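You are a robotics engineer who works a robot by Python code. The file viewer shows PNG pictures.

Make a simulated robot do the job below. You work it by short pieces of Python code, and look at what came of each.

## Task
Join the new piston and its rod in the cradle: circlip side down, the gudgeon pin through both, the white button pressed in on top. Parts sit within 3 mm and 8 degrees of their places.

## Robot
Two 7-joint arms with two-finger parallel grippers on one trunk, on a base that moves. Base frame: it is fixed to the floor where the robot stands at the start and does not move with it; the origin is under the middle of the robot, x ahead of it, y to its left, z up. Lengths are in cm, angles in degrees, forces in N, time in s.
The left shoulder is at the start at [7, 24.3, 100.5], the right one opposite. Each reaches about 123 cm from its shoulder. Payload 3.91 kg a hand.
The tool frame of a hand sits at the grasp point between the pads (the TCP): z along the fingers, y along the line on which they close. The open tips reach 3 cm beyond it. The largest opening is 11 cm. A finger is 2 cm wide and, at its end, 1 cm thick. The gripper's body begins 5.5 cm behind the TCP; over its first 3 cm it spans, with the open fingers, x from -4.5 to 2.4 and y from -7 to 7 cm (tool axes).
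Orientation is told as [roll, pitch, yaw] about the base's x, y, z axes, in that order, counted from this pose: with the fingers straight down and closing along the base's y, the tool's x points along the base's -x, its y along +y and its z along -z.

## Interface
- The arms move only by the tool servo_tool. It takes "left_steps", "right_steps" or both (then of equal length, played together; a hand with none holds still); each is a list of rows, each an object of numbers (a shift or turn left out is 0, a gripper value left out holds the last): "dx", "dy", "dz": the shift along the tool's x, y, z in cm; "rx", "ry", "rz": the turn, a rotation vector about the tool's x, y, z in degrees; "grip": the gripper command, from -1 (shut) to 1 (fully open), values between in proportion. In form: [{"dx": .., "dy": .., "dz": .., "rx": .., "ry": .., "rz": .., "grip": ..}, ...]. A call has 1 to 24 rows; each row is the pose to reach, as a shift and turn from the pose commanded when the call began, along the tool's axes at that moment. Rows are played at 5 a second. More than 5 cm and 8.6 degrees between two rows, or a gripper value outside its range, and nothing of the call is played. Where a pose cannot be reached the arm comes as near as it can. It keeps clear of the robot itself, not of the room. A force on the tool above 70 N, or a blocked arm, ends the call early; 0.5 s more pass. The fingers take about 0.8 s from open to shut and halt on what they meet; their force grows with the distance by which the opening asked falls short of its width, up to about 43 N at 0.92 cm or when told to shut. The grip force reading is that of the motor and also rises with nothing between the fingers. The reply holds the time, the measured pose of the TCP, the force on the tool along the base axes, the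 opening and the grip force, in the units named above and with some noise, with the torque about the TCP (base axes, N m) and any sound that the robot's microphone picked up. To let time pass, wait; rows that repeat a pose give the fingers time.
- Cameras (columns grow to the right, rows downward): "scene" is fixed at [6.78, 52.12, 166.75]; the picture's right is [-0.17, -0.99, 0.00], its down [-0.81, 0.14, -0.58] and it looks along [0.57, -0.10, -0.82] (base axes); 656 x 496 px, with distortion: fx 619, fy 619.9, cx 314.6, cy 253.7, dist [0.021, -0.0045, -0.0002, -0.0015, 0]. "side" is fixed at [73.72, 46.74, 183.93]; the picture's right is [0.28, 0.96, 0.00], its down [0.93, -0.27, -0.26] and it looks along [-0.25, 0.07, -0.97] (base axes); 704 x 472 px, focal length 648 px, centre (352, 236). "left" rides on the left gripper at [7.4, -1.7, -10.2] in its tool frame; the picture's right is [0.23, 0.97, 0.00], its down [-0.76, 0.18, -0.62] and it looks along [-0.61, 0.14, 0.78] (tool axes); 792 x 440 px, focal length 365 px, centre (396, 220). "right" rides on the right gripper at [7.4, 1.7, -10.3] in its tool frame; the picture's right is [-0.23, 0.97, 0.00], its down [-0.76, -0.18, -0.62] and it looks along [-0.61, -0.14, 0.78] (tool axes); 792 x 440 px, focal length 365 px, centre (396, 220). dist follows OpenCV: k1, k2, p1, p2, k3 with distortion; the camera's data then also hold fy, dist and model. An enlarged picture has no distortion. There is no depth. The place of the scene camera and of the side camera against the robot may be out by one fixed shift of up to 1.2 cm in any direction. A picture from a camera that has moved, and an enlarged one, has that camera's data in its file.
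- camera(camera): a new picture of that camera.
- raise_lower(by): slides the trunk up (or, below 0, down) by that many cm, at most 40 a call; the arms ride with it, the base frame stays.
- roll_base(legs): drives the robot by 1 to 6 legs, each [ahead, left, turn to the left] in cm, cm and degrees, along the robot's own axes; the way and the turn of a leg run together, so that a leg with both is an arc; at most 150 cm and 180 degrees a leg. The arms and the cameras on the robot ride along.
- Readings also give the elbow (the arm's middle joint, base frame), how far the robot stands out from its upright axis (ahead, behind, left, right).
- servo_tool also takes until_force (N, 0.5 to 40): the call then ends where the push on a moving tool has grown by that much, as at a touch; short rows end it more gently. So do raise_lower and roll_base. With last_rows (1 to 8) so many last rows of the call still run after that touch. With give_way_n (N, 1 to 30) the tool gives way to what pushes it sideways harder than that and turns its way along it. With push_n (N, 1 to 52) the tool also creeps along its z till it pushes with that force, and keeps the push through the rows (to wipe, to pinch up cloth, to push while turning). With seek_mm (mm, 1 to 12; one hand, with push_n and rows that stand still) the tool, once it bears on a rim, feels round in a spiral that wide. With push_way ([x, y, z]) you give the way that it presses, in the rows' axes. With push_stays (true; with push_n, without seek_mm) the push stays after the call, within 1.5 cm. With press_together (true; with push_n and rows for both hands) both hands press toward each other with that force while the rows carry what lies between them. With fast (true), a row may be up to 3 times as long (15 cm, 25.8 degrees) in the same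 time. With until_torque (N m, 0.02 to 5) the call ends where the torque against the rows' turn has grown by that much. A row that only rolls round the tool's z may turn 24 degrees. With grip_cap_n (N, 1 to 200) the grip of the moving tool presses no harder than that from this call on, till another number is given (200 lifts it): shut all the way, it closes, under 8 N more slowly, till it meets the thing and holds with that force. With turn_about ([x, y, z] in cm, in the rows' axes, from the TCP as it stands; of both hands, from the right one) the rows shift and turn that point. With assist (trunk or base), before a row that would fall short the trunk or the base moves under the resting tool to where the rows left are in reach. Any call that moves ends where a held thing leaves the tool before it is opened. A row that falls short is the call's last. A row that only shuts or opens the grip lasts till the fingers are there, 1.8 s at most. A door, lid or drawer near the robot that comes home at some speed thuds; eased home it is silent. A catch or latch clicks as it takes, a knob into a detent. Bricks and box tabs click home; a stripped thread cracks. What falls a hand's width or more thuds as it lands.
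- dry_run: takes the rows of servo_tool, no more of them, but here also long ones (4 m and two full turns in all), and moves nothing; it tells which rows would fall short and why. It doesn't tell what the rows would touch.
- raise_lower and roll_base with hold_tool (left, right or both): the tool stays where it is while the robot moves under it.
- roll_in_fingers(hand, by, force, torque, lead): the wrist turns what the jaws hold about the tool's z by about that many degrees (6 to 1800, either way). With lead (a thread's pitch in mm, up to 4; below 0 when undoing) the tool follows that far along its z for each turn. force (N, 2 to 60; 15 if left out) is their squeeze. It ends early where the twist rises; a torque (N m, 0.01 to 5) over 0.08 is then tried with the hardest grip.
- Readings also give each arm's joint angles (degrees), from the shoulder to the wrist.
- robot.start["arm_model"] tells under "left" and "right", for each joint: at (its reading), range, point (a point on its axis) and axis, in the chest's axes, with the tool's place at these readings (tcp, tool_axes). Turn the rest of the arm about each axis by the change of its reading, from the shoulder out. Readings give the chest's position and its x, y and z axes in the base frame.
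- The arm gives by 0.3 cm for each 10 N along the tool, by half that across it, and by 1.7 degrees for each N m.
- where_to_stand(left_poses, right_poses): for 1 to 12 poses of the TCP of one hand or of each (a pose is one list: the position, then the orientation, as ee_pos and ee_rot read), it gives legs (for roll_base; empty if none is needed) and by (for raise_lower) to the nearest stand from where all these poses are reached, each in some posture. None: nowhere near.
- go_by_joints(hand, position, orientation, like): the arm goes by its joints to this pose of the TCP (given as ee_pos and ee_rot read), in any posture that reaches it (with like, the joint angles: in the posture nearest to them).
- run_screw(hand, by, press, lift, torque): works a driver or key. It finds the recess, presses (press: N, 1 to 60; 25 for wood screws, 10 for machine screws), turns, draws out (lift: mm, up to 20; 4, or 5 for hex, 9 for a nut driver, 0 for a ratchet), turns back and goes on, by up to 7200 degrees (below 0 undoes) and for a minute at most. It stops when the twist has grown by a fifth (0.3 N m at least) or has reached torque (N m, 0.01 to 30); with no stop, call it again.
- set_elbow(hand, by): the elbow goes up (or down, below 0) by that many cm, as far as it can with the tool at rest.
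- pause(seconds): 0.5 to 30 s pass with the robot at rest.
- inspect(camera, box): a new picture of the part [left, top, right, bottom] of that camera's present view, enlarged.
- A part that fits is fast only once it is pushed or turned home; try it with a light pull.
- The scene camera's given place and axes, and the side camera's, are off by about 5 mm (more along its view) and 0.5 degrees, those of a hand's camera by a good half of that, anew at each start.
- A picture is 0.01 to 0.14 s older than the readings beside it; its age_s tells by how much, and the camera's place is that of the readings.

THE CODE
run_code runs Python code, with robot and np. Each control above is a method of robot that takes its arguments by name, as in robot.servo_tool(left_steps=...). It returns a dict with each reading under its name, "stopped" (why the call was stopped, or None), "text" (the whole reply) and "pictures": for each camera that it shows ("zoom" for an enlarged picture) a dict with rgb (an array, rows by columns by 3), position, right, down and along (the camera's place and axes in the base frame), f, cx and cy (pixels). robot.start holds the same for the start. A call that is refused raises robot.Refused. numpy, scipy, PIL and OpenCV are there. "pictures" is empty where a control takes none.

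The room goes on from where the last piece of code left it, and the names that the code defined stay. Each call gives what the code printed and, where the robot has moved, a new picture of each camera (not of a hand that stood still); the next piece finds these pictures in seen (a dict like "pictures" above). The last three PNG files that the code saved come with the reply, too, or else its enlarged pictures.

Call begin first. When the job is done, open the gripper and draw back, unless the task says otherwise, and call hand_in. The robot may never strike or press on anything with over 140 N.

Request:
begin()

```text
The code runs in /workdir/runs/start0.
clock: 0.0
left_ee_pos: [51.2, 62.36, 108.5]
left_ee_rot: [-0.1, 0.0, 0.0]
left_ft_force: [0.4, -0.7, -0.3]
left_moment: [0.01, -0.01, 0.03]
left_gripper_width: 11.02
left_grip_force: 0.0
left_joint angles: [98.6, -11.5, 65.7, 113.0, 71.7, 110.2, 73.5]
left_elbow: [59.75, 16.88, 109.98]
right_ee_pos: [72.4, 1.33, 108.53]
right_ee_rot: [-0.1, 0.0, -0.1]
right_ft_force: [-0.3, -0.1, 0.1]
right_moment: [0.01, -0.01, -0.01]
right_gripper_width: 11.0
right_grip_force: 0.1
right_joint angles: [94.9, 22.5, -65.5, 97.3, -82.1, 115.4, -102.5]
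right_elbow: [57.97, -41.74, 106.42]
trunk travel left (down, up): [-45.0, 49.0]
robot x, y, heading: [0.14, 0.09, 0.2]
stands out: [77.9, 27.0, 69.4, 50.7]
chest position: [1.14, -0.04, 100.42]
chest axes: [[0.9999, 0.0, -0.0105], [0.0, 1.0, -0.0007], [0.0105, 0.0007, 0.9999]]
at 0 s; pictures: scene, right, left, side
```

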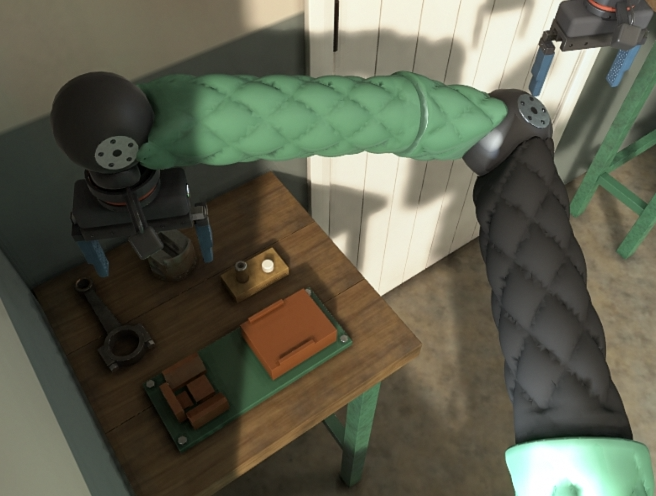

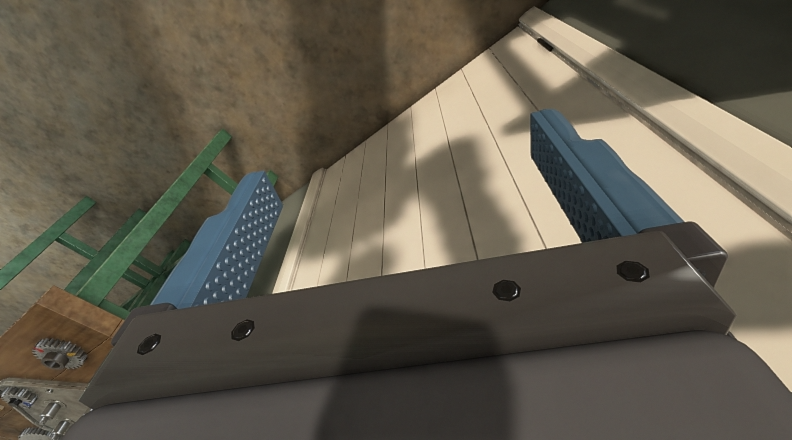

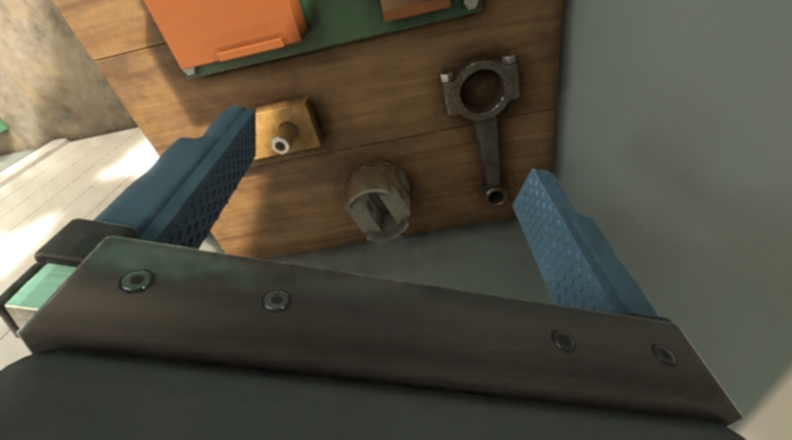

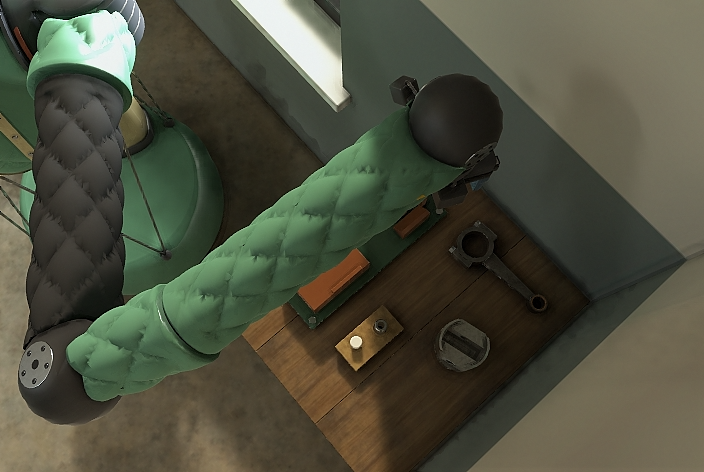

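```python
import numpy as np, json
from PIL import Image
print({k:(v if k not in ('pictures','text') else None) for k,v in robot.start.items()})
for k,p in robot.start['pictures'].items():
    print(k,{a:b for a,b in p.items() if a!='rgb'})
def sv(r,name):
    p=r['pictures']; k='zoom' if 'zoom' in p else list(p)[0]
    Image.fromarray(p[k]['rgb']).save(name); return p[k]
z1=sv(robot.inspect(camera='scene',box=[130,270,370,460]),'a.png')
z2=sv(robot.inspect(camera='side',box=[410,300,520,390]),'b.png')
z3=sv(robot.inspect(camera='left',box=[325,150,435,250]),'c.png')
```

```text
{'stopped': None, 'text': None, 'clock': 0.0, 'left_ee_pos': [51.2, 62.36, 108.5], 'left_ee_rot': [-0.1, 0.0, 0.0], 'left_ft_force': [0.4, -0.7, -0.3], 'left_moment': [0.01, -0.01, 0.03], 'left_gripper_width': 11.02, 'left_grip_force': 0.0, 'left_joint angles': [98.6, -11.5, 65.7, 113.0, 71.7, 110.2, 73.5], 'left_elbow': [59.75, 16.88, 109.98], 'right_ee_pos': [72.4, 1.33, 108.53], 'right_ee_rot': [-0.1, 0.0, -0.1], 'right_ft_force': [-0.3, -0.1, 0.1], 'right_moment': [0.01, -0.01, -0.01], 'right_gripper_width': 11.0, 'right_grip_force': 0.1, 'right_joint angles': [94.9, 22.5, -65.5, 97.3, -82.1, 115.4, -102.5], 'right_elbow': [57.97, -41.74, 106.42], 'trunk travel left (down, up)': [-45.0, 49.0], 'robot x, y, heading': [0.14, 0.09, 0.2], 'stands out': [77.9, 27.0, 69.4, 50.7], 'chest position': [1.14, -0.04, 100.42], 'chest axes': [[0.9999, 0.0, -0.0105], [0.0, 1.0, -0.0007], [0.0105, 0.0007, 0.9999]], 'pictures': None, 'arm_model': {'left': {'at': [98.59, -11.47, 65.72, 113.02, 71.67, 110.16, 73.46], 'range': [[-66.0, 170.0], [-23.0, 147.0], [-147.0, 147.0], [2.0, 144.0], [-164.0, 164.0], [-115.0, 115.0], [-172.0, 172.0]], 'point': [[5.94, 15.52, 0.15], [5.94, 24.18, 0.15], [21.64, 20.95, 2.69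], [58.68, 16.74, 10.23], [57.77, 31.73, 16.82], [48.47, 62.27, 28.35], [48.58, 62.27, 22.86]], 'axis': [[0.0, -1.0, -0.0007], [-0.1598, -0.0007, 0.9872], [-0.9674, 0.199, -0.1564], [-0.2263, -0.4036, 0.8865], [0.2741, -0.8997, -0.3397], [-0.9584, -0.2846, -0.0195], [-0.0202, -0.0005, 0.9998]], 'slides': [False, False, False, False, False, False, False], 'tcp': [48.85, 62.28, 9.36], 'tool_axes': [[-0.9998, 0.0001, -0.0202], [0.0001, 1.0, 0.0005], [0.0202, 0.0005, -0.9998]]}, 'right': {'at': [94.87, 22.48, -65.45, 97.27, -82.08, 115.36, -102.55], 'range': [[-66.0, 170.0], [-23.0, 147.0], [-147.0, 147.0], [2.0, 144.0], [-164.0, 164.0], [-115.0, 115.0], [-172.0, 172.0]], 'point': [[5.94, -15.66, 0.13], [5.94, -24.32, 0.12], [20.87, -30.52, 1.55], [56.83, -41.88, 6.53], [63.36, -28.8, 13.97], [69.73, 1.13, 28.65], [69.84, 1.14, 23.16]], 'axis': [[0.0, -1.0, -0.0007], [0.0953, 0.0007, -0.9954], [0.9198, -0.3823, 0.0878], [-0.2448, -0.3845, 0.8901], [0.1877, 0.8819, 0.4325], [-0.9759, 0.2174, -0.0196], [0.0202, 0.0004, -0.9998]], 'slides': [False, False, False, False, False, False, False], 'tcp': [70.11, 1.14, 9.66], 'tool_axes': [[-0.9998, 0.0001, -0.0202], [0.0001, 1.0, 0.0004], [0.0202, 0.0004, -0.9998]]}}}
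scene {'position': array([  6.78,  52.12, 166.75]), 'right': array([-0.1713, -0.9852,  0.    ]), 'down': array([-0.8055,  0.14  , -0.5758]), 'along': array([ 0.5673, -0.0986, -0.8176]), 'f': 619.0, 'cx': 314.6, 'cy': 253.7, 'fy': 619.9, 'dist': array([ 0.021 , -0.0045, -0.0002, -0.0015,  0.    ]), 'model': 'radial', 'age_s': 0.028}
right {'position': array([ 65.01,   2.92, 118.73]), 'right': array([ 0.2273,  0.9738, -0.001 ]), 'down': array([ 0.7613, -0.1771,  0.6238]), 'along': array([ 0.6073, -0.1425, -0.7816]), 'f': 365.3, 'cx': 396.0, 'cy': 220.0, 'age_s': 0.047}
left {'position': array([ 43.65,  60.68, 118.92]), 'right': array([-0.2264,  0.9741, -0.0012]), 'down': array([0.7625, 0.1779, 0.6221]), 'along': array([ 0.6062,  0.14  , -0.7829]), 'f': 365.3, 'cx': 396.0, 'cy': 220.0, 'age_s': 0.037}
side {'position': array([ 73.72,  46.74, 183.93]), 'right': array([0.2831, 0.9591, 0.    ]), 'down': array([ 0.9266, -0.2736, -0.2579]), 'along': array([-0.2474,  0.073 , -0.9662]), 'f': 648.4, 'cx': 352.0, 'cy': 236.0, 'age_s': 0.024}
at 0 s; pictures: a.png, b.png, c.png
```

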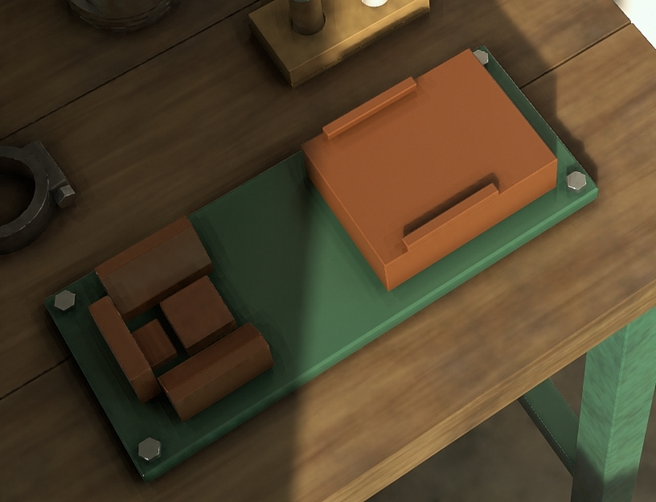

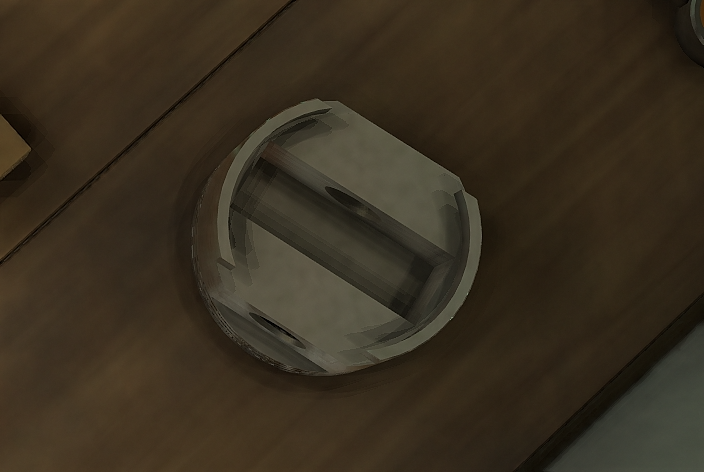

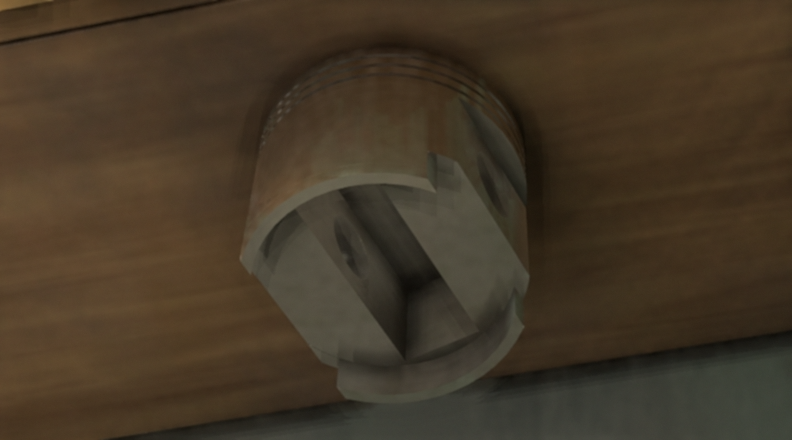

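```python
z4=sv(robot.inspect(camera='scene',box=[55,260,195,380]),'a.png')
z5=sv(robot.inspect(camera='scene',box=[205,235,305,315]),'b.png')
z6=sv(robot.inspect(camera='scene',box=[135,340,255,450]),'c.png')
print({a:b for a,b in z6.items() if a!='rgb'}, z6['rgb'].shape)
```

```text
{'position': array([  6.78,  52.12, 166.75]), 'right': array([-0.1713, -0.9852,  0.    ]), 'down': array([-0.8055,  0.14  , -0.5758]), 'along': array([ 0.5673, -0.0986, -0.8176]), 'f': 2833.6, 'cx': 873.3, 'cy': -393.6, 'age_s': 0.028} (502, 656, 3)
at 0 s; pictures: a.png, b.png, c.png
```

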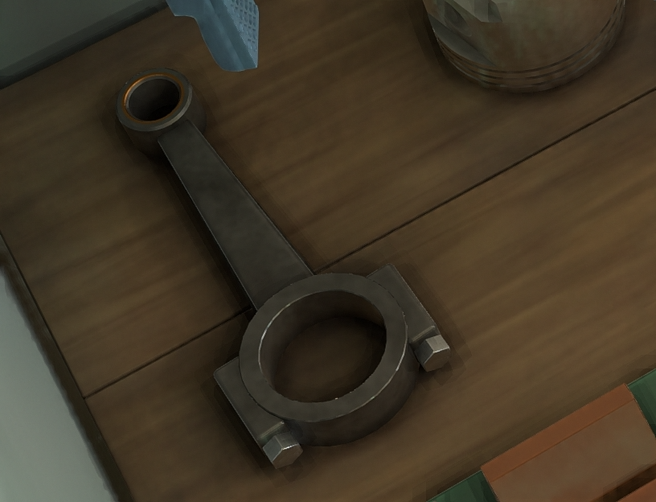

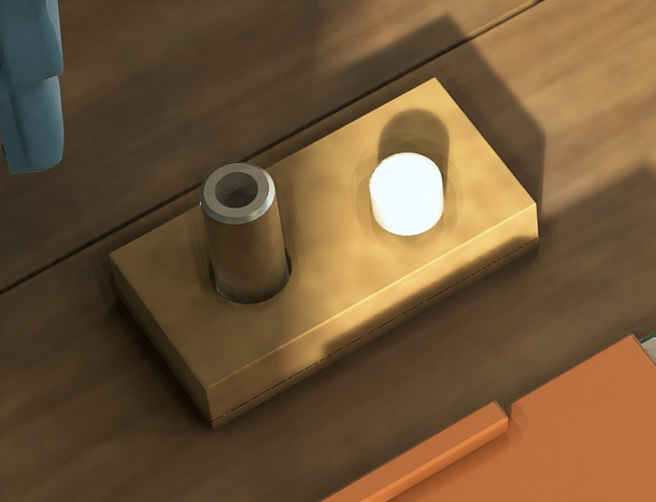

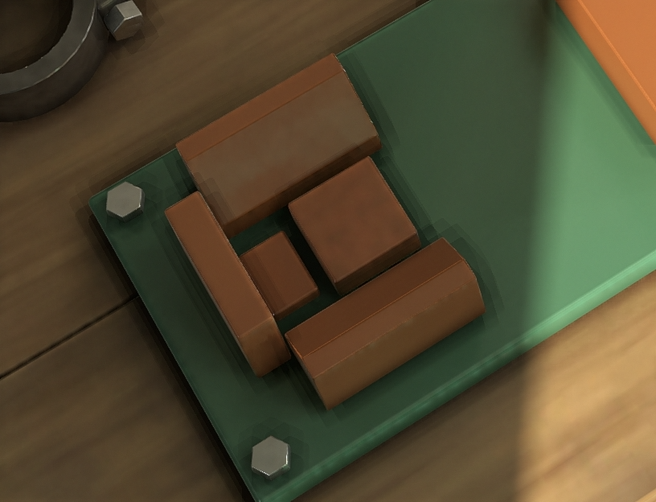

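```python
z7=sv(robot.inspect(camera='side',box=[430,205,580,325]),'a.png')
z8=sv(robot.inspect(camera='side',box=[315,295,425,375]),'b.png')
z9=sv(robot.inspect(camera='scene',box=[125,215,215,290]),'c.png')
```

```text
at 0 s; pictures: a.png, b.png, c.png
```

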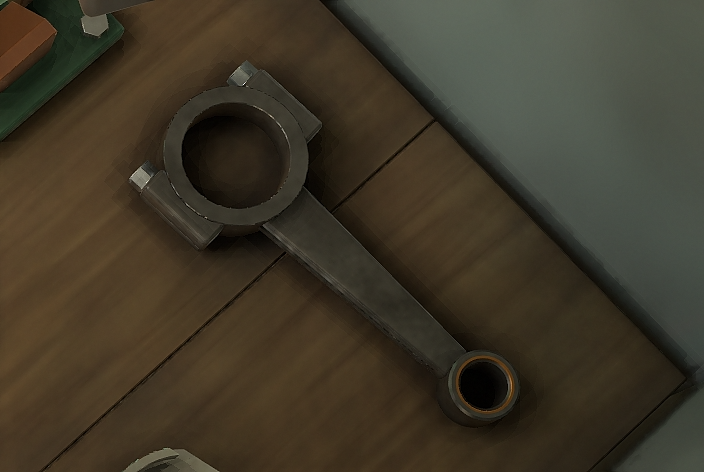

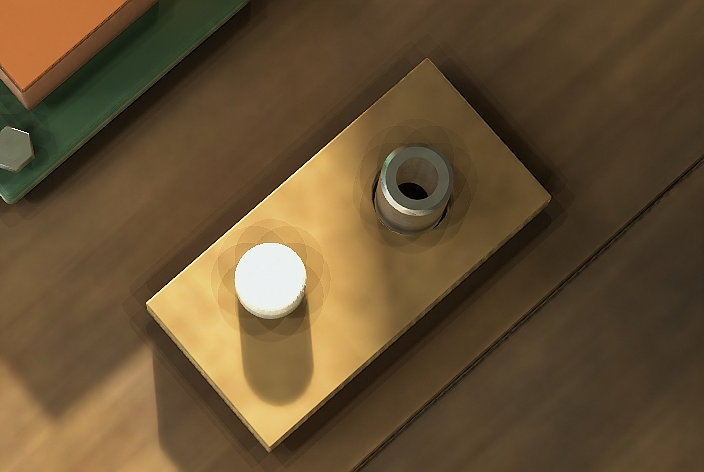

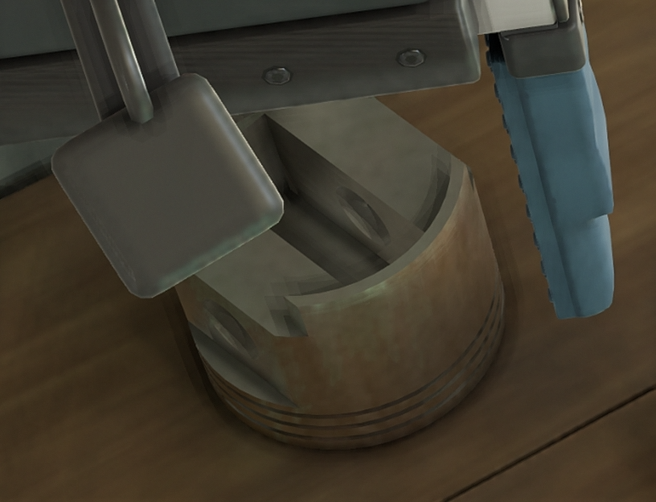

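```python
import cv2
from scipy.spatial.transform import Rotation as Rot
np.set_printoptions(precision=2,suppress=True)
def ray(p,u,v):
    if 'dist' in p and p.get('dist') is not None:
        K=np.array([[p['f'],0,p['cx']],[0,p.get('fy',p['f']),p['cy']],[0,0,1]])
        x,y=cv2.undistortPoints(np.array([[[u,v]]],float),K,np.array(p['dist']))[0,0]
    else:
        x=(u-p['cx'])/p['f']; y=(v-p['cy'])/p['f']
    d=np.array(p['along'])+x*np.array(p['right'])+y*np.array(p['down'])
    return np.array(p['position'],float),d/np.linalg.norm(d)
def onz(p,u,v,z):
    o,d=ray(p,u,v); return o+d*(z-o[2])/d[2]
def proj(p,X):
    X=np.array(X,float)-p['position']
    z=X@p['along']
    return np.stack([p['cx']+p['f']*(X@p['right'])/z,p['cy']+p['f']*(X@p['down'])/z],-1)
def tri(*obs):
    A=np.zeros((3,3));b=np.zeros(3);R=[]
    for p,u,v in obs:
        o,d=ray(p,u,v);M=np.eye(3)-np.outer(d,d);A+=M;b+=M@o;R.append((o,M))
    X=np.linalg.solve(A,b)
    return X,np.array([np.linalg.norm(M@(X-o)) for o,M in R])
S=robot.start['pictures']
print('pin',tri((z5,238,191),(z8,416,178)),tri((z5,238,191),(z8,416,178),(S['left'],281,145)))
print('button',tri((z5,406,178),(z8,270,275)))
print('small',tri((z4,155,98),(z7,485,382)),tri((z4,155,98),(z7,485,382),(S['left'],496,195)))
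print('big',tri((z4,323,346),(z7,235,155)))
for a,b in [((111,255),(551,198)),((435,78),(270,450)),((537,203),(147,303)),((207,387),(428,58))]:
    print('block',tri((z5,*a),(z8,*b)))
print('seam',tri((z4,85,397),(z7,434,121)))
print('bolt',tri((z1,64,299),(z7,95,26)), tri((z1,481,57),(z8,14,146)))
```

```text
pin (array([63.13, 54.33, 85.21]), array([0.1, 0.1])) (array([62.9 , 53.96, 85.64]), array([0.27, 0.52, 0.74]))
button (array([64.24, 50.07, 83.11]), array([0.13, 0.13]))
small (array([66.38, 79.76, 81.73]), array([0.07, 0.07])) (array([66.46, 79.58, 81.1 ]), array([0.38, 0.46, 0.76]))
big (array([54.54, 73.32, 81.51]), array([0.01, 0.01]))
block (array([64.26, 57.92, 81.48]), array([0.1, 0.1]))
block (array([68.46, 48.83, 81.49]), array([0.12, 0.12]))
block (array([63.88, 46.76, 81.62]), array([0.15, 0.15]))
block (array([59.75, 55.85, 81.58]), array([0.12, 0.12]))
seam (array([55.12, 82.49, 79.36]), array([0., 0.]))
bolt (array([47.46, 69.65, 80.96]), array([0.01, 0.01])) (array([58.83, 44.4 , 81.4 ]), array([0.25, 0.25]))
at 0 s; pictures: none, as the robot has not moved
```

```python
TH=np.radians(24.8)
U=np.array([np.cos(TH),np.sin(TH),0]);V=np.array([-np.sin(TH),np.cos(TH),0]);Z=np.array([0,0,1.])
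RT=np.stack([U,V,Z],1)
def T(X): return np.array(X)@RT
def B(x): return np.array(x)@RT.T
sc=S['scene'];sd=S['side']
for n,p,uv,z in [('far left',sd,(590,300),79.4),('far right',sc,(273,171),79.4),('near right',sc,(421,346),79.4),('near left?',sc,(200,490),79.4),('left',sc,(130,495),79.4),
  ('piston',z2,(345,235),85),('plate nl',z1,(147,478),80.5),('plate fl',z1,(45,300),80.5),('plate nr',z1,(597,190),80.5),
  ('plat1',z1,(303,145),84),('plat2',z1,(471,49),84),('plat3',z1,(557,160),84),('plat4',z1,(386,262),84),('pad',z6,(355,215),82)]:
    X=onz(p,*uv,z);print(n,X,T(X))
for X in [(63.13,54.33,85.2),(64.24,50.07,83.1),(66.38,79.76,81.7),(54.54,73.32,81.5)]: print(T(X))
print(T([7,24.3,100.5]),T(robot.start['left_ee_pos']),T(robot.start['right_ee_pos']))
AM=robot.start['arm_model']
def fk(q,hand='left',full=False):
    m=AM[hand];R=np.eye(3);t=np.zeros(3);pts=[]
    for i in range(7):
        p=np.array(m['point'][i]);a=np.array(m['axis'][i]);a=a/np.linalg.norm(a)
        pts.append(R@p+t)
        Ri=Rot.from_rotvec(a*np.radians(q[i]-m['at'][i])).as_matrix()
        t=t+R@(p-Ri@p);R=R@Ri
    P=R@np.array(m['tcp'])+t;O=R@np.array(m['tool_axes']).T
    return (P,O,np.array(pts)) if full else (P,O)
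print(fk(robot.start['left_joint angles'],full=True))
```

```text
far left [68.24 88.7  79.4 ] [99.15 51.9  79.4 ]
far right [87.68 46.09 79.4 ] [98.93  5.06 79.4 ]
near right [47.2  28.22 79.4 ] [54.68  5.82 79.4 ]
near left? [31.48 63.58 79.4 ] [55.24 44.51 79.4 ]
left [32.48 72.89 79.4 ] [60.06 52.55 79.4 ]
piston [69.49 65.58 85.  ] [90.59 30.39 85.  ]
plate nl [36.78 65.65 80.5 ] [60.92 44.17 80.5 ]
plate fl [47.79 70.78 80.5 ] [73.08 44.21 80.5 ]
plate nr [49.21 38.89 80.5 ] [60.98 14.66 80.5 ]
plat1 [53.16 55.38 84.  ] [71.48 27.97 84.  ]
plat2 [57.88 44.88 84.  ] [71.37 16.47 84.  ]
plat3 [49.73 41.27 84.  ] [62.45 16.61 84.  ]
plat4 [45.18 51.67 84.  ] [62.68 27.95 84.  ]
pad [45.1  62.17 82.  ] [67.02 37.52 82.  ]
[80.1  22.84 85.2 ]
[79.32 18.51 83.1 ]
[93.71 44.56 81.7 ]
[80.26 43.68 81.5 ]
[ 16.55  19.12 100.5 ] [ 72.64  35.13 108.5 ] [ 66.28 -29.16 108.53]
(array([48.89, 62.25,  9.39]), array([[-1.  ,  0.  ,  0.02],
       [ 0.  ,  1.  ,  0.  ],
       [-0.02,  0.  , -1.  ]]), array([[ 5.94, 15.52,  0.15],
       [ 5.94, 24.18,  0.15],
       [21.64, 20.94,  2.69],
       [58.67, 16.71, 10.24],
       [57.77, 31.7 , 16.84],
       [48.5 , 62.24, 28.38],
       [48.61, 62.24, 22.89]]))
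at 0 s; pictures: none, as the robot has not moved
```

```python
R0=np.diag([-1.,1,-1])
def rpy2R(r): return Rot.from_euler('xyz',r,degrees=True).as_matrix()@R0
def R2rpy(R): return Rot.from_matrix(R@R0).as_euler('xyz',degrees=True)
last=robot.start
def pose(r=None,h='left'):
    r=r or last
    return np.array(r[h+'_ee_pos'],float),rpy2R(r[h+'_ee_rot'])
def rep(r,h='left'):
    P,R=pose(r,h)
    print('t',r['clock'],'stop',r['stopped'],'P(T)',T(P),'rot',r[h+'_ee_rot'],'F(T)',T(r[h+'_ft_force']),'M(T)',T(r[h+'_moment']),'w',r[h+'_gripper_width'],'gf',r[h+'_grip_force'],'\n   q',r[h+'_joint angles'],'elb(T)',T(r[h+'_elbow']), [ (k,r[k]) for k in r if 'sound' in k or 'heard' in k])
def do(fn,quiet=False,**k):
    global last
    r=fn(**k);last=r
    if not quiet: rep(r)
    return r
def rowof(P0,Rc,P,R,grip=None):
    d=Rc.T@(P-P0);w=Rot.from_matrix(Rc.T@R).as_rotvec(degrees=True)
    o=dict(dx=float(d[0]),dy=float(d[1]),dz=float(d[2]),rx=float(w[0]),ry=float(w[1]),rz=float(w[2]))
    if grip is not None:o['grip']=float(grip)
    return o
def rows_to(P,R,step=3.,ang=6.,h='left',frm=None,nmin=1):
    P0,Rc=frm or pose(None,h)
    w=Rot.from_matrix(Rc.T@R).as_rotvec()
    n=int(max(nmin,np.ceil(np.linalg.norm(P-P0)/step),np.ceil(np.degrees(np.linalg.norm(w))/ang)))
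    return [(P0+(P-P0)*i/n,Rc@Rot.from_rotvec(w*i/n).as_matrix()) for i in range(1,n+1)]
def move(P,R=None,step=3.,ang=6.,h='left',grip=None,quiet=False,hold=0,**k):
    P=np.array(P,float)
    if R is None:R=pose(None,h)[1]
    while True:
        L=rows_to(P,R,step,ang,h);P0,Rc=pose(None,h)
        fin=len(L)+hold<=24
        L=L[:20] if not fin else L+[L[-1]]*hold
        r=do(robot.servo_tool,quiet=True,**{h+'_steps':[rowof(P0,Rc,p,q,grip) for p,q in L]},**k)
        if r['stopped'] or fin:break
    if not quiet:rep(r,h)
    return r
def dry(P,R,h='left'):
    P0,Rc=pose(None,h)
    print(robot.dry_run(**{h+'_steps':[rowof(P0,Rc,np.array(P,float),R)]})['text'])
def Rdown(yawT): return rpy2R([0,0,yawT+24.8])
r=do(robot.raise_lower,by=20,hold_tool='left')
print(r['text'])
```

```text
t 3.6 stop None P(T) [ 72.7   35.22 108.54] rot [-0.1, 0.1, 0.0] F(T) [ 0.75  0.2  -0.4 ] M(T) [ 0.    0.   -0.04] w 11.02 gf 0.0 
   q [86.1, -14.2, 77.4, 120.9, 87.7, 102.1, 73.5] elb(T) [ 60.71 -12.03 117.71] []
clock: 3.6
left_ee_pos: [51.22, 62.47, 108.54]
left_ee_rot: [-0.1, 0.1, 0.0]
left_ft_force: [0.6, 0.5, -0.4]
left_moment: [0.0, 0.0, -0.04]
left_gripper_width: 11.02
left_grip_force: 0.0
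left_joint angles: [86.1, -14.2, 77.4, 120.9, 87.7, 102.1, 73.5]
left_elbow: [60.16, 14.55, 117.71]
right_ee_pos: [72.39, 1.35, 128.44]
right_ee_rot: [-0.1, 0.1, -0.1]
right_ft_force: [-1.2, 0.5, -0.9]
right_moment: [0.06, -0.01, 0.03]
right_gripper_width: 11.0
right_grip_force: 0.1
right_joint angles: [94.8, 22.6, -65.4, 97.6, -81.9, 115.4, -102.3]
right_elbow: [57.96, -42.02, 126.33]
trunk travel left (down, up): [-65.0, 29.0]
robot x, y, heading: [0.14, 0.09, 0.2]
stands out: [77.8, 27.0, 69.4, 50.8]
chest position: [1.22, -0.0, 120.33]
chest axes: [[0.9999, 0.0, -0.0105], [0.0, 1.0, -0.0005], [0.0105, 0.0005, 0.9999]]
at 4 s; pictures: scene, right, side
```

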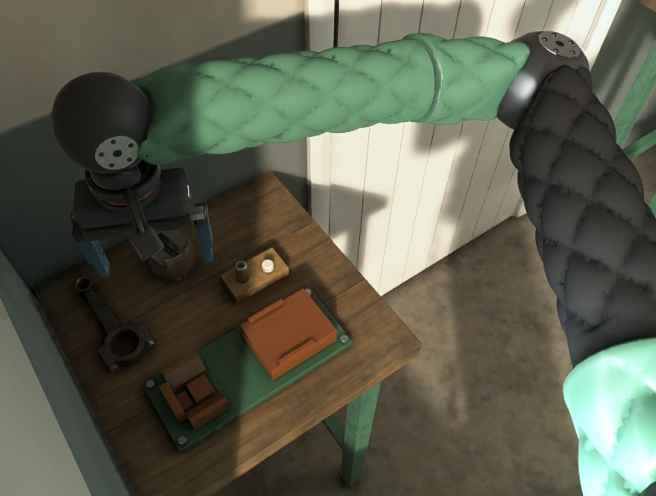

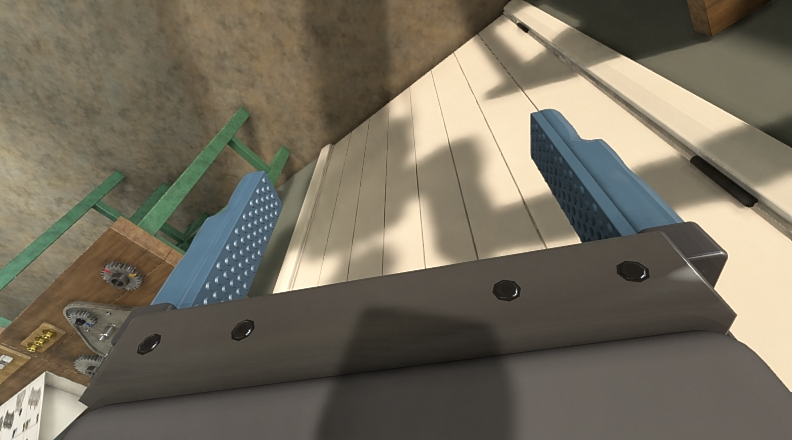

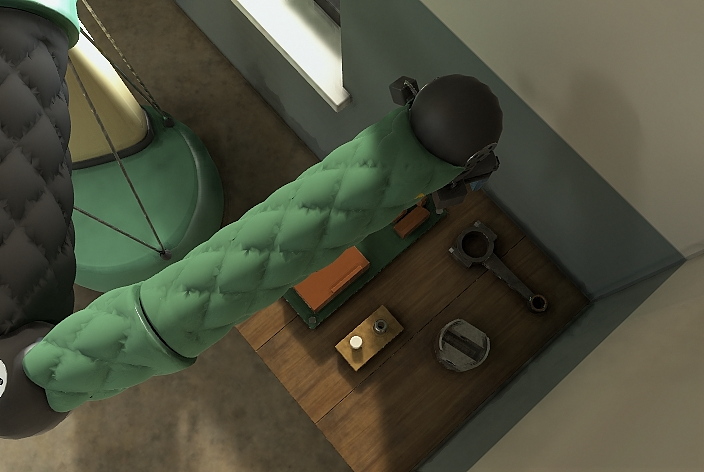

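```python
VIEWS={}
def cam(name=None,c='left',save=None):
    r=robot.camera(camera=c);p=dict(r['pictures'][c]);p['pose']=pose(r if 'left_ee_pos' in r else None)
    if name:VIEWS[name]=p
    if save:Image.fromarray(p['rgb']).save(save)
    return p
def zoom(box,name=None,c='left',save=None,gain=None):
    r=robot.inspect(camera=c,box=[int(b) for b in box]);p=dict(r['pictures']['zoom']);p['pose']=pose(r if 'left_ee_pos' in r else None)
    if name:VIEWS[name]=p
    if save:
        im=p['rgb']
        if gain: im=(255*np.clip(im/255.*gain,0,1)**0.8).astype(np.uint8)
        Image.fromarray(im).save(save)
    return p
dry(B([64,32,98]),Rdown(0))
r=move(B([64,32,98]),Rdown(0))
r=robot.camera(camera='left');print(r.keys());print(r['text'])
p=cam('c1')
```

```text
every row is in reach
t 5.6 stop None P(T) [63.86 31.84 98.21] rot [0.1, 0.0, 24.8] F(T) [ 0.76 -0.02  0.1 ] M(T) [0.04 0.01 0.02] w 11.02 gf 0.1 
   q [79.1, -20.9, 84.4, 133.3, 96.8, 98.3, 93.4] elb(T) [ 55.99 -16.82 111.  ] []
dict_keys(['stopped', 'text', 'taken', 'pictures'])
taken
at 6 s; pictures: scene, left, side
```

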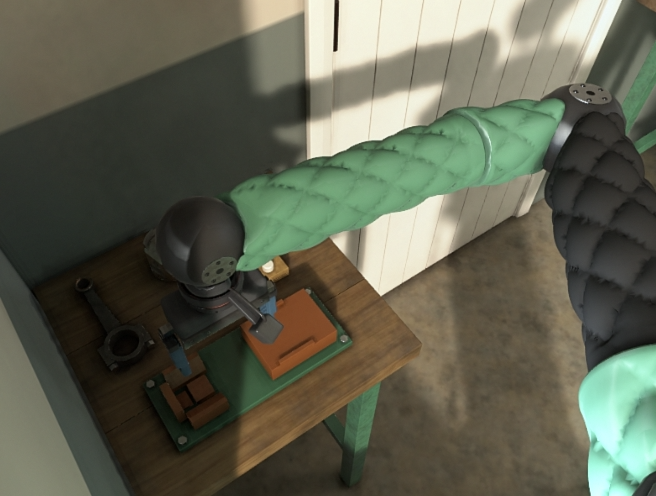

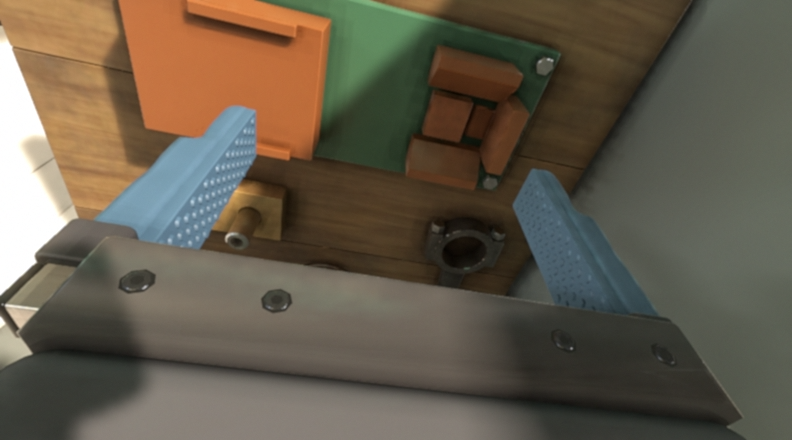

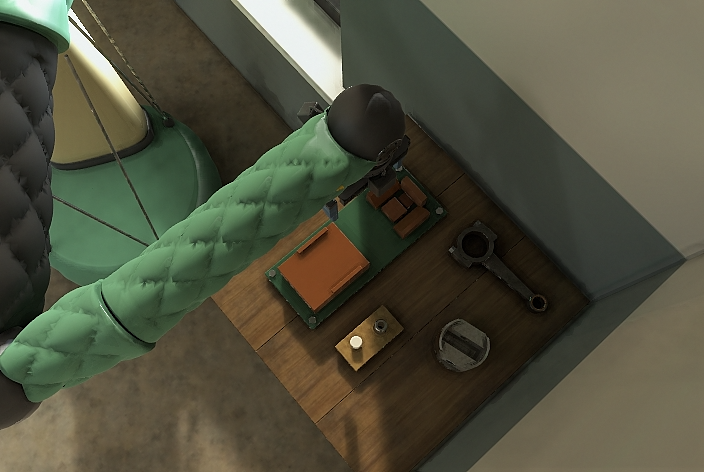

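```python
zoom([385,20,585,210],'c1z',save='a.png')
zoom([100,0,360,170],'c1p',save='b.png')
r=do(robot.set_elbow,hand='left',by=20)
```

```text
t 7.5 stop None P(T) [63.9  31.84 98.19] rot [0.1, 0.1, 24.8] F(T) [-0.6  -0.82  0.3 ] M(T) [-0.    0.01  0.  ] w 11.02 gf 0.0 
   q [103.2, -18.9, 105.2, 133.2, 88.6, 73.8, 92.3] elb(T) [ 56.91 -15.17 131.53] []
at 8 s; pictures: scene, side, a.png, b.png
```

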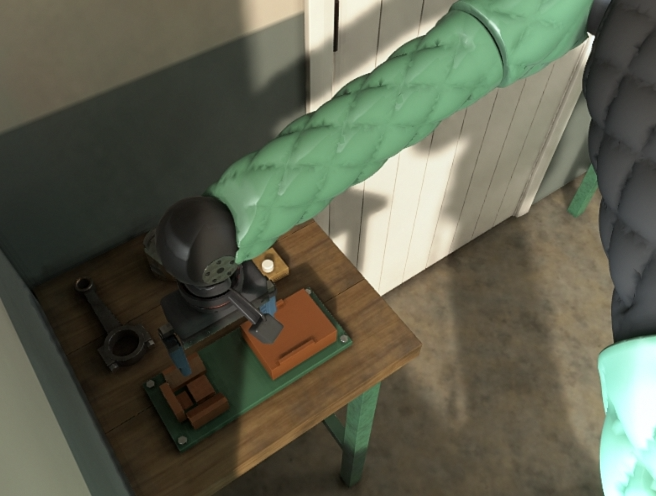

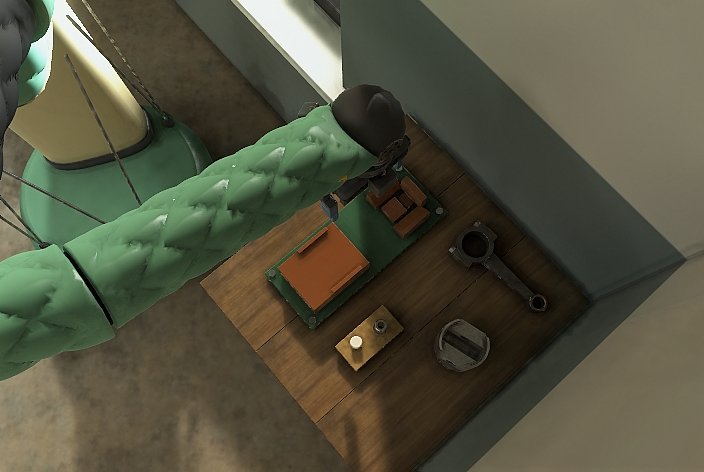

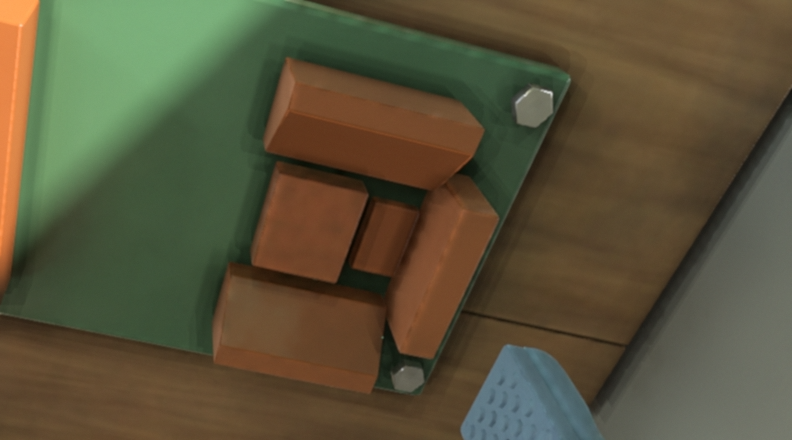

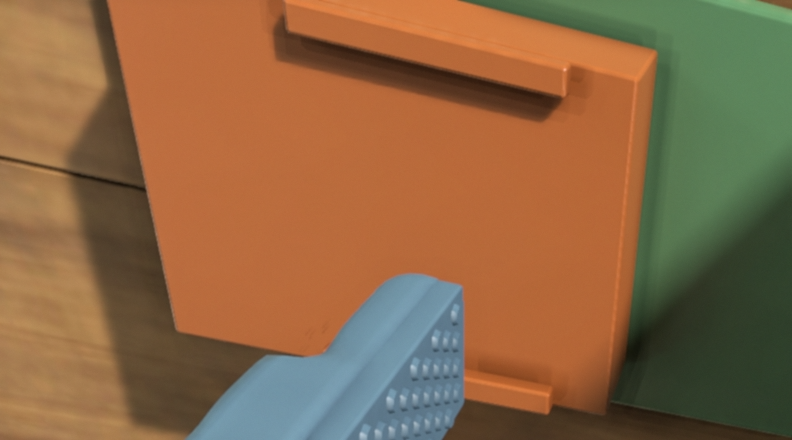

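```python
def meanpose(n=1):
    r=do(robot.pause,quiet=True,seconds=0.5)
    return pose(r)
def shot(name):
    meanpose()
    cam(name)
    zoom([0,0,396,220],name+'_a');zoom([396,0,792,220],name+'_b');zoom([198,80,594,300],name+'_c')
def zat(X,half=40,name=None,save=None,c='left',gain=None):
    p=cam(c=c);H,W=p['rgb'].shape[:2];u,v=proj(p,X)
    hw=half*W/H
    u=np.clip(u,hw,W-hw);v=np.clip(v,half,H-half)
    return zoom([u-hw,v-half,u+hw,v+half],name,c=c,save=save,gain=gain)
shot('A')
move(B([78,32,98]),Rdown(0));shot('B')
move(B([84,30,96]),Rdown(-35));shot('C')
move(B([87.4,39.5,94]),Rdown(-71));shot('D')
zat(B([90.6,30.4,83]),50,'Dp',save='a.png',gain=1.5)
for k in 'ABCD':
    p=VIEWS[k];P,R=p['pose']
    print(R.T@(p['position']-P),R.T@p['along']*100,R.T@p['right']*100, VIEWS[k+'_a']['position']-p['position'],VIEWS[k+'_a']['f'],VIEWS[k+'_a']['cx'],VIEWS[k+'_a']['cy'])
```

```text
t 9.6 stop None P(T) [77.88 32.18 98.06] rot [0.0, 0.1, 24.8] F(T) [-0.43 -0.46  0.8 ] M(T) [ 0.   -0.01 -0.01] w 11.02 gf 0.1 
   q [101.8, -15.3, 104.6, 115.6, 85.0, 75.0, 106.5] elb(T) [ 59.38 -12.71 130.54] []
t 12.3 stop None P(T) [83.99 29.83 96.24] rot [0.0, -0.3, -10.3] F(T) [-0.4  -0.15  0.1 ] M(T) [-0.02  0.02 -0.02] w 11.02 gf 0.0 
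   q [100.8, -14.4, 106.5, 107.8, 84.7, 73.8, 78.5] elb(T) [ 60.14 -11.87 129.93] []
t 14.7 stop None P(T) [87.33 39.71 93.66] rot [0.3, 0.0, -46.2] F(T) [-0.33 -0.95 -0.1 ] M(T) [-0.02  0.01  0.  ] w 11.02 gf 0.0 
   q [99.5, -3.5, 106.9, 99.5, 83.7, 72.2, 40.0] elb(T) [ 65.5   -3.19 128.21] []
[  7.42  -1.54 -10.25] [-60.67  14.33  78.19] [22.71 97.39 -0.22] [0. 0. 0.] 730.6 792.0 440.0
[  7.54  -1.65 -10.27] [-60.77  14.04  78.16] [22.62 97.41  0.08] [0. 0. 0.] 730.6 792.0 440.0
[  7.57  -1.65 -10.29] [-60.61  14.14  78.27] [22.76 97.37  0.04] [0. 0. 0.] 730.6 792.0 440.0
[  7.33  -1.68 -10.33] [-60.75  14.    78.19] [22.44 97.45 -0.02] [0. 0. 0.] 730.6 792.0 440.0
at 15 s; pictures: scene, left, side, a.png
```

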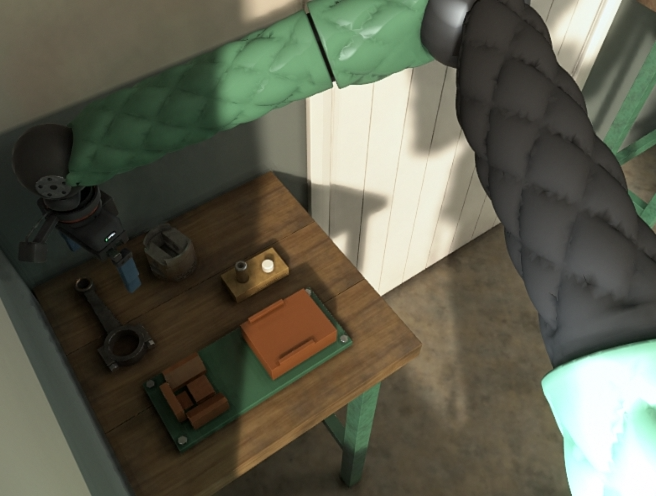

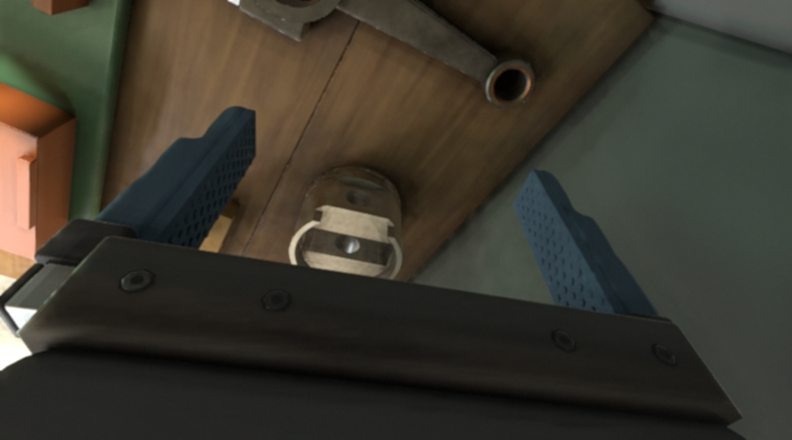

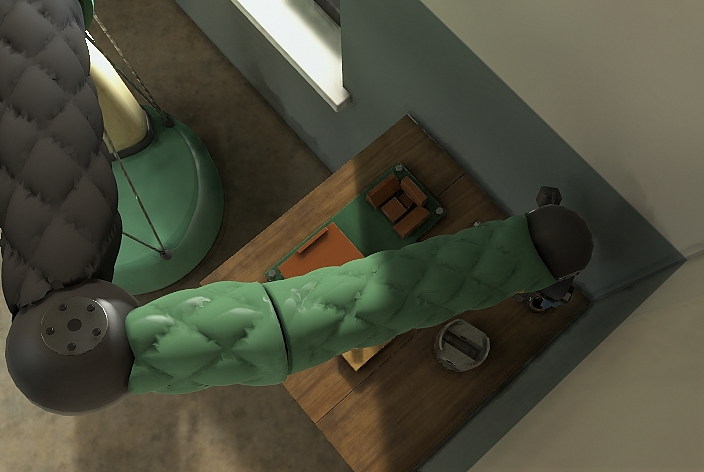

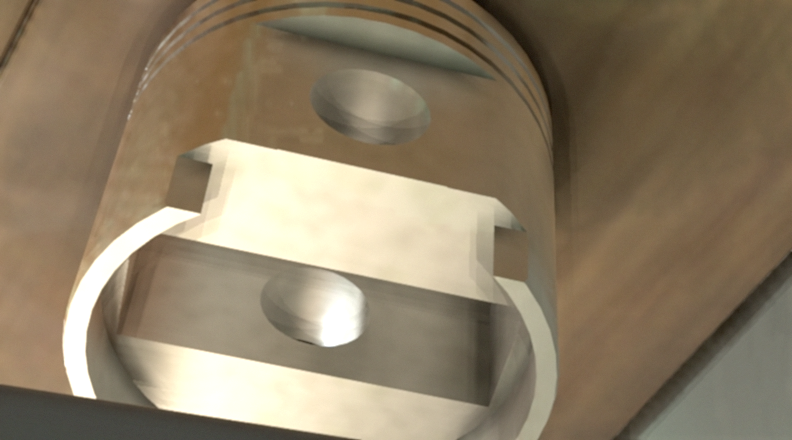

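```python
for i in range(4):
    P,R=meanpose();p=cam();print(P,R2rpy(R),p['position'],p['along']*100)
move(B([75,32,98]),Rdown(-90));shot('E')
zoom([150,0,600,250],save='a.png')
move(B([68,32,98]),Rdown(-135));shot('F')
move(B([66,30,98]),Rdown(-180));shot('G')
```

```text
[62.61 72.64 93.68] [  0.3   0.1 -46.1] [ 56.29  76.71 104.01] [ 52.41 -33.65 -78.23]
[62.6  72.65 93.67] [  0.3   0.1 -46.1] [ 56.29  76.72 104.  ] [ 52.41 -33.66 -78.23]
[62.61 72.65 93.67] [  0.3   0.1 -46.1] [ 56.29  76.72 104.  ] [ 52.41 -33.66 -78.23]
[62.61 72.65 93.67] [  0.3   0.1 -46.1] [ 56.29  76.71 104.  ] [ 52.41 -33.66 -78.23]
t 18.9 stop None P(T) [74.75 31.95 98.45] rot [0.0, -0.2, -65.5] F(T) [1.19 0.44 0.2 ] M(T) [0.   0.03 0.01] w 11.02 gf 0.0 
   q [105.2, -15.6, 107.4, 119.6, 83.9, 71.8, 13.7] elb(T) [ 58.69 -12.62 133.19] []
t 21.5 stop None P(T) [68.29 31.98 97.76] rot [-0.1, 0.1, -110.2] F(T) [ 0.57  0.51 -0.5 ] M(T) [-0.01 -0.02 -0.01] w 11.02 gf 0.1 
   q [107.4, -16.8, 109.5, 127.9, 85.7, 68.6, -37.8] elb(T) [ 57.53 -13.53 135.23] []
t 24.7 stop None P(T) [65.99 30.06 97.88] rot [-0.2, 0.3, -155.0] F(T) [-0.07  0.8   0.  ] M(T) [-0.    0.02  0.  ] w 11.02 gf 0.1 
   q [112.2, -17.9, 114.1, 131.5, 85.1, 63.7, -83.2] elb(T) [ 55.64 -13.4  139.26] []
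at 25 s; pictures: scene, left, side, a.png
```

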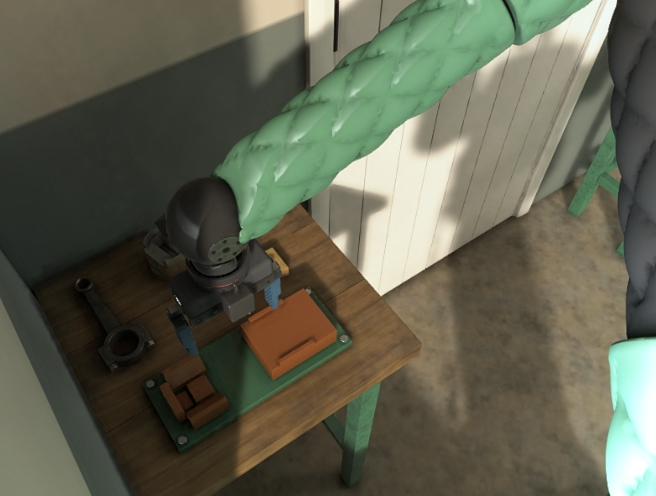

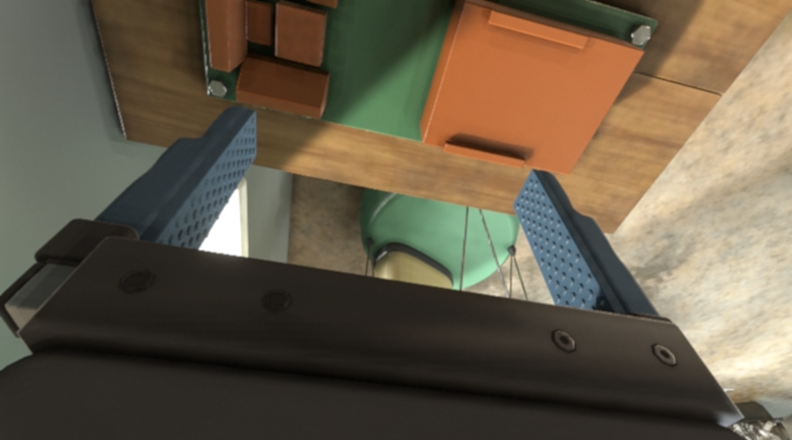

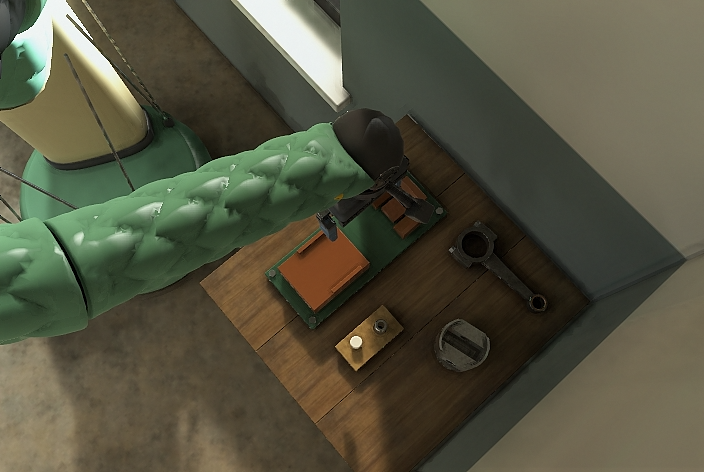

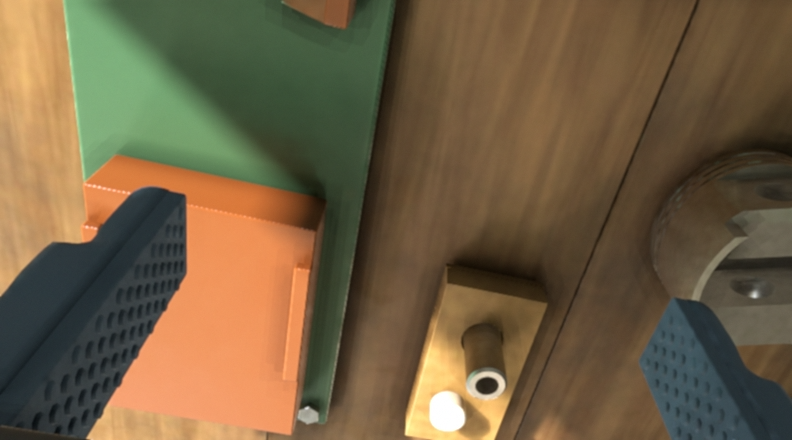

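```python
move(B([78,31,98]),Rdown(-215));shot('H')
move(B([86.5,21,95]),Rdown(-275));shot('I')
zat(B([90.6,30.4,83]),55,'Ip',save='a.png',gain=1.3)
```

```text
t 27.5 stop None P(T) [78.08 30.97 98.1 ] rot [0.5, -0.3, 169.8] F(T) [-0.13 -0.27  0.  ] M(T) [ 0.   -0.01 -0.01] w 11.02 gf 0.1 
   q [111.5, -13.0, 114.3, 115.6, 78.1, 64.8, -105.5] elb(T) [ 58.56  -9.97 138.66] []
t 31.3 stop None P(T) [86.23 20.94 94.81] rot [-0.4, 0.0, 109.6] F(T) [-1.04  0.37  0.  ] M(T) [-0.01 -0.02  0.  ] w 11.02 gf 0.0 
   q [111.8, -15.9, 122.0, 105.8, 75.6, 60.5, -150.8] elb(T) [ 56.69 -12.81 138.2 ] []
at 32 s; pictures: scene, left, side, a.png
```

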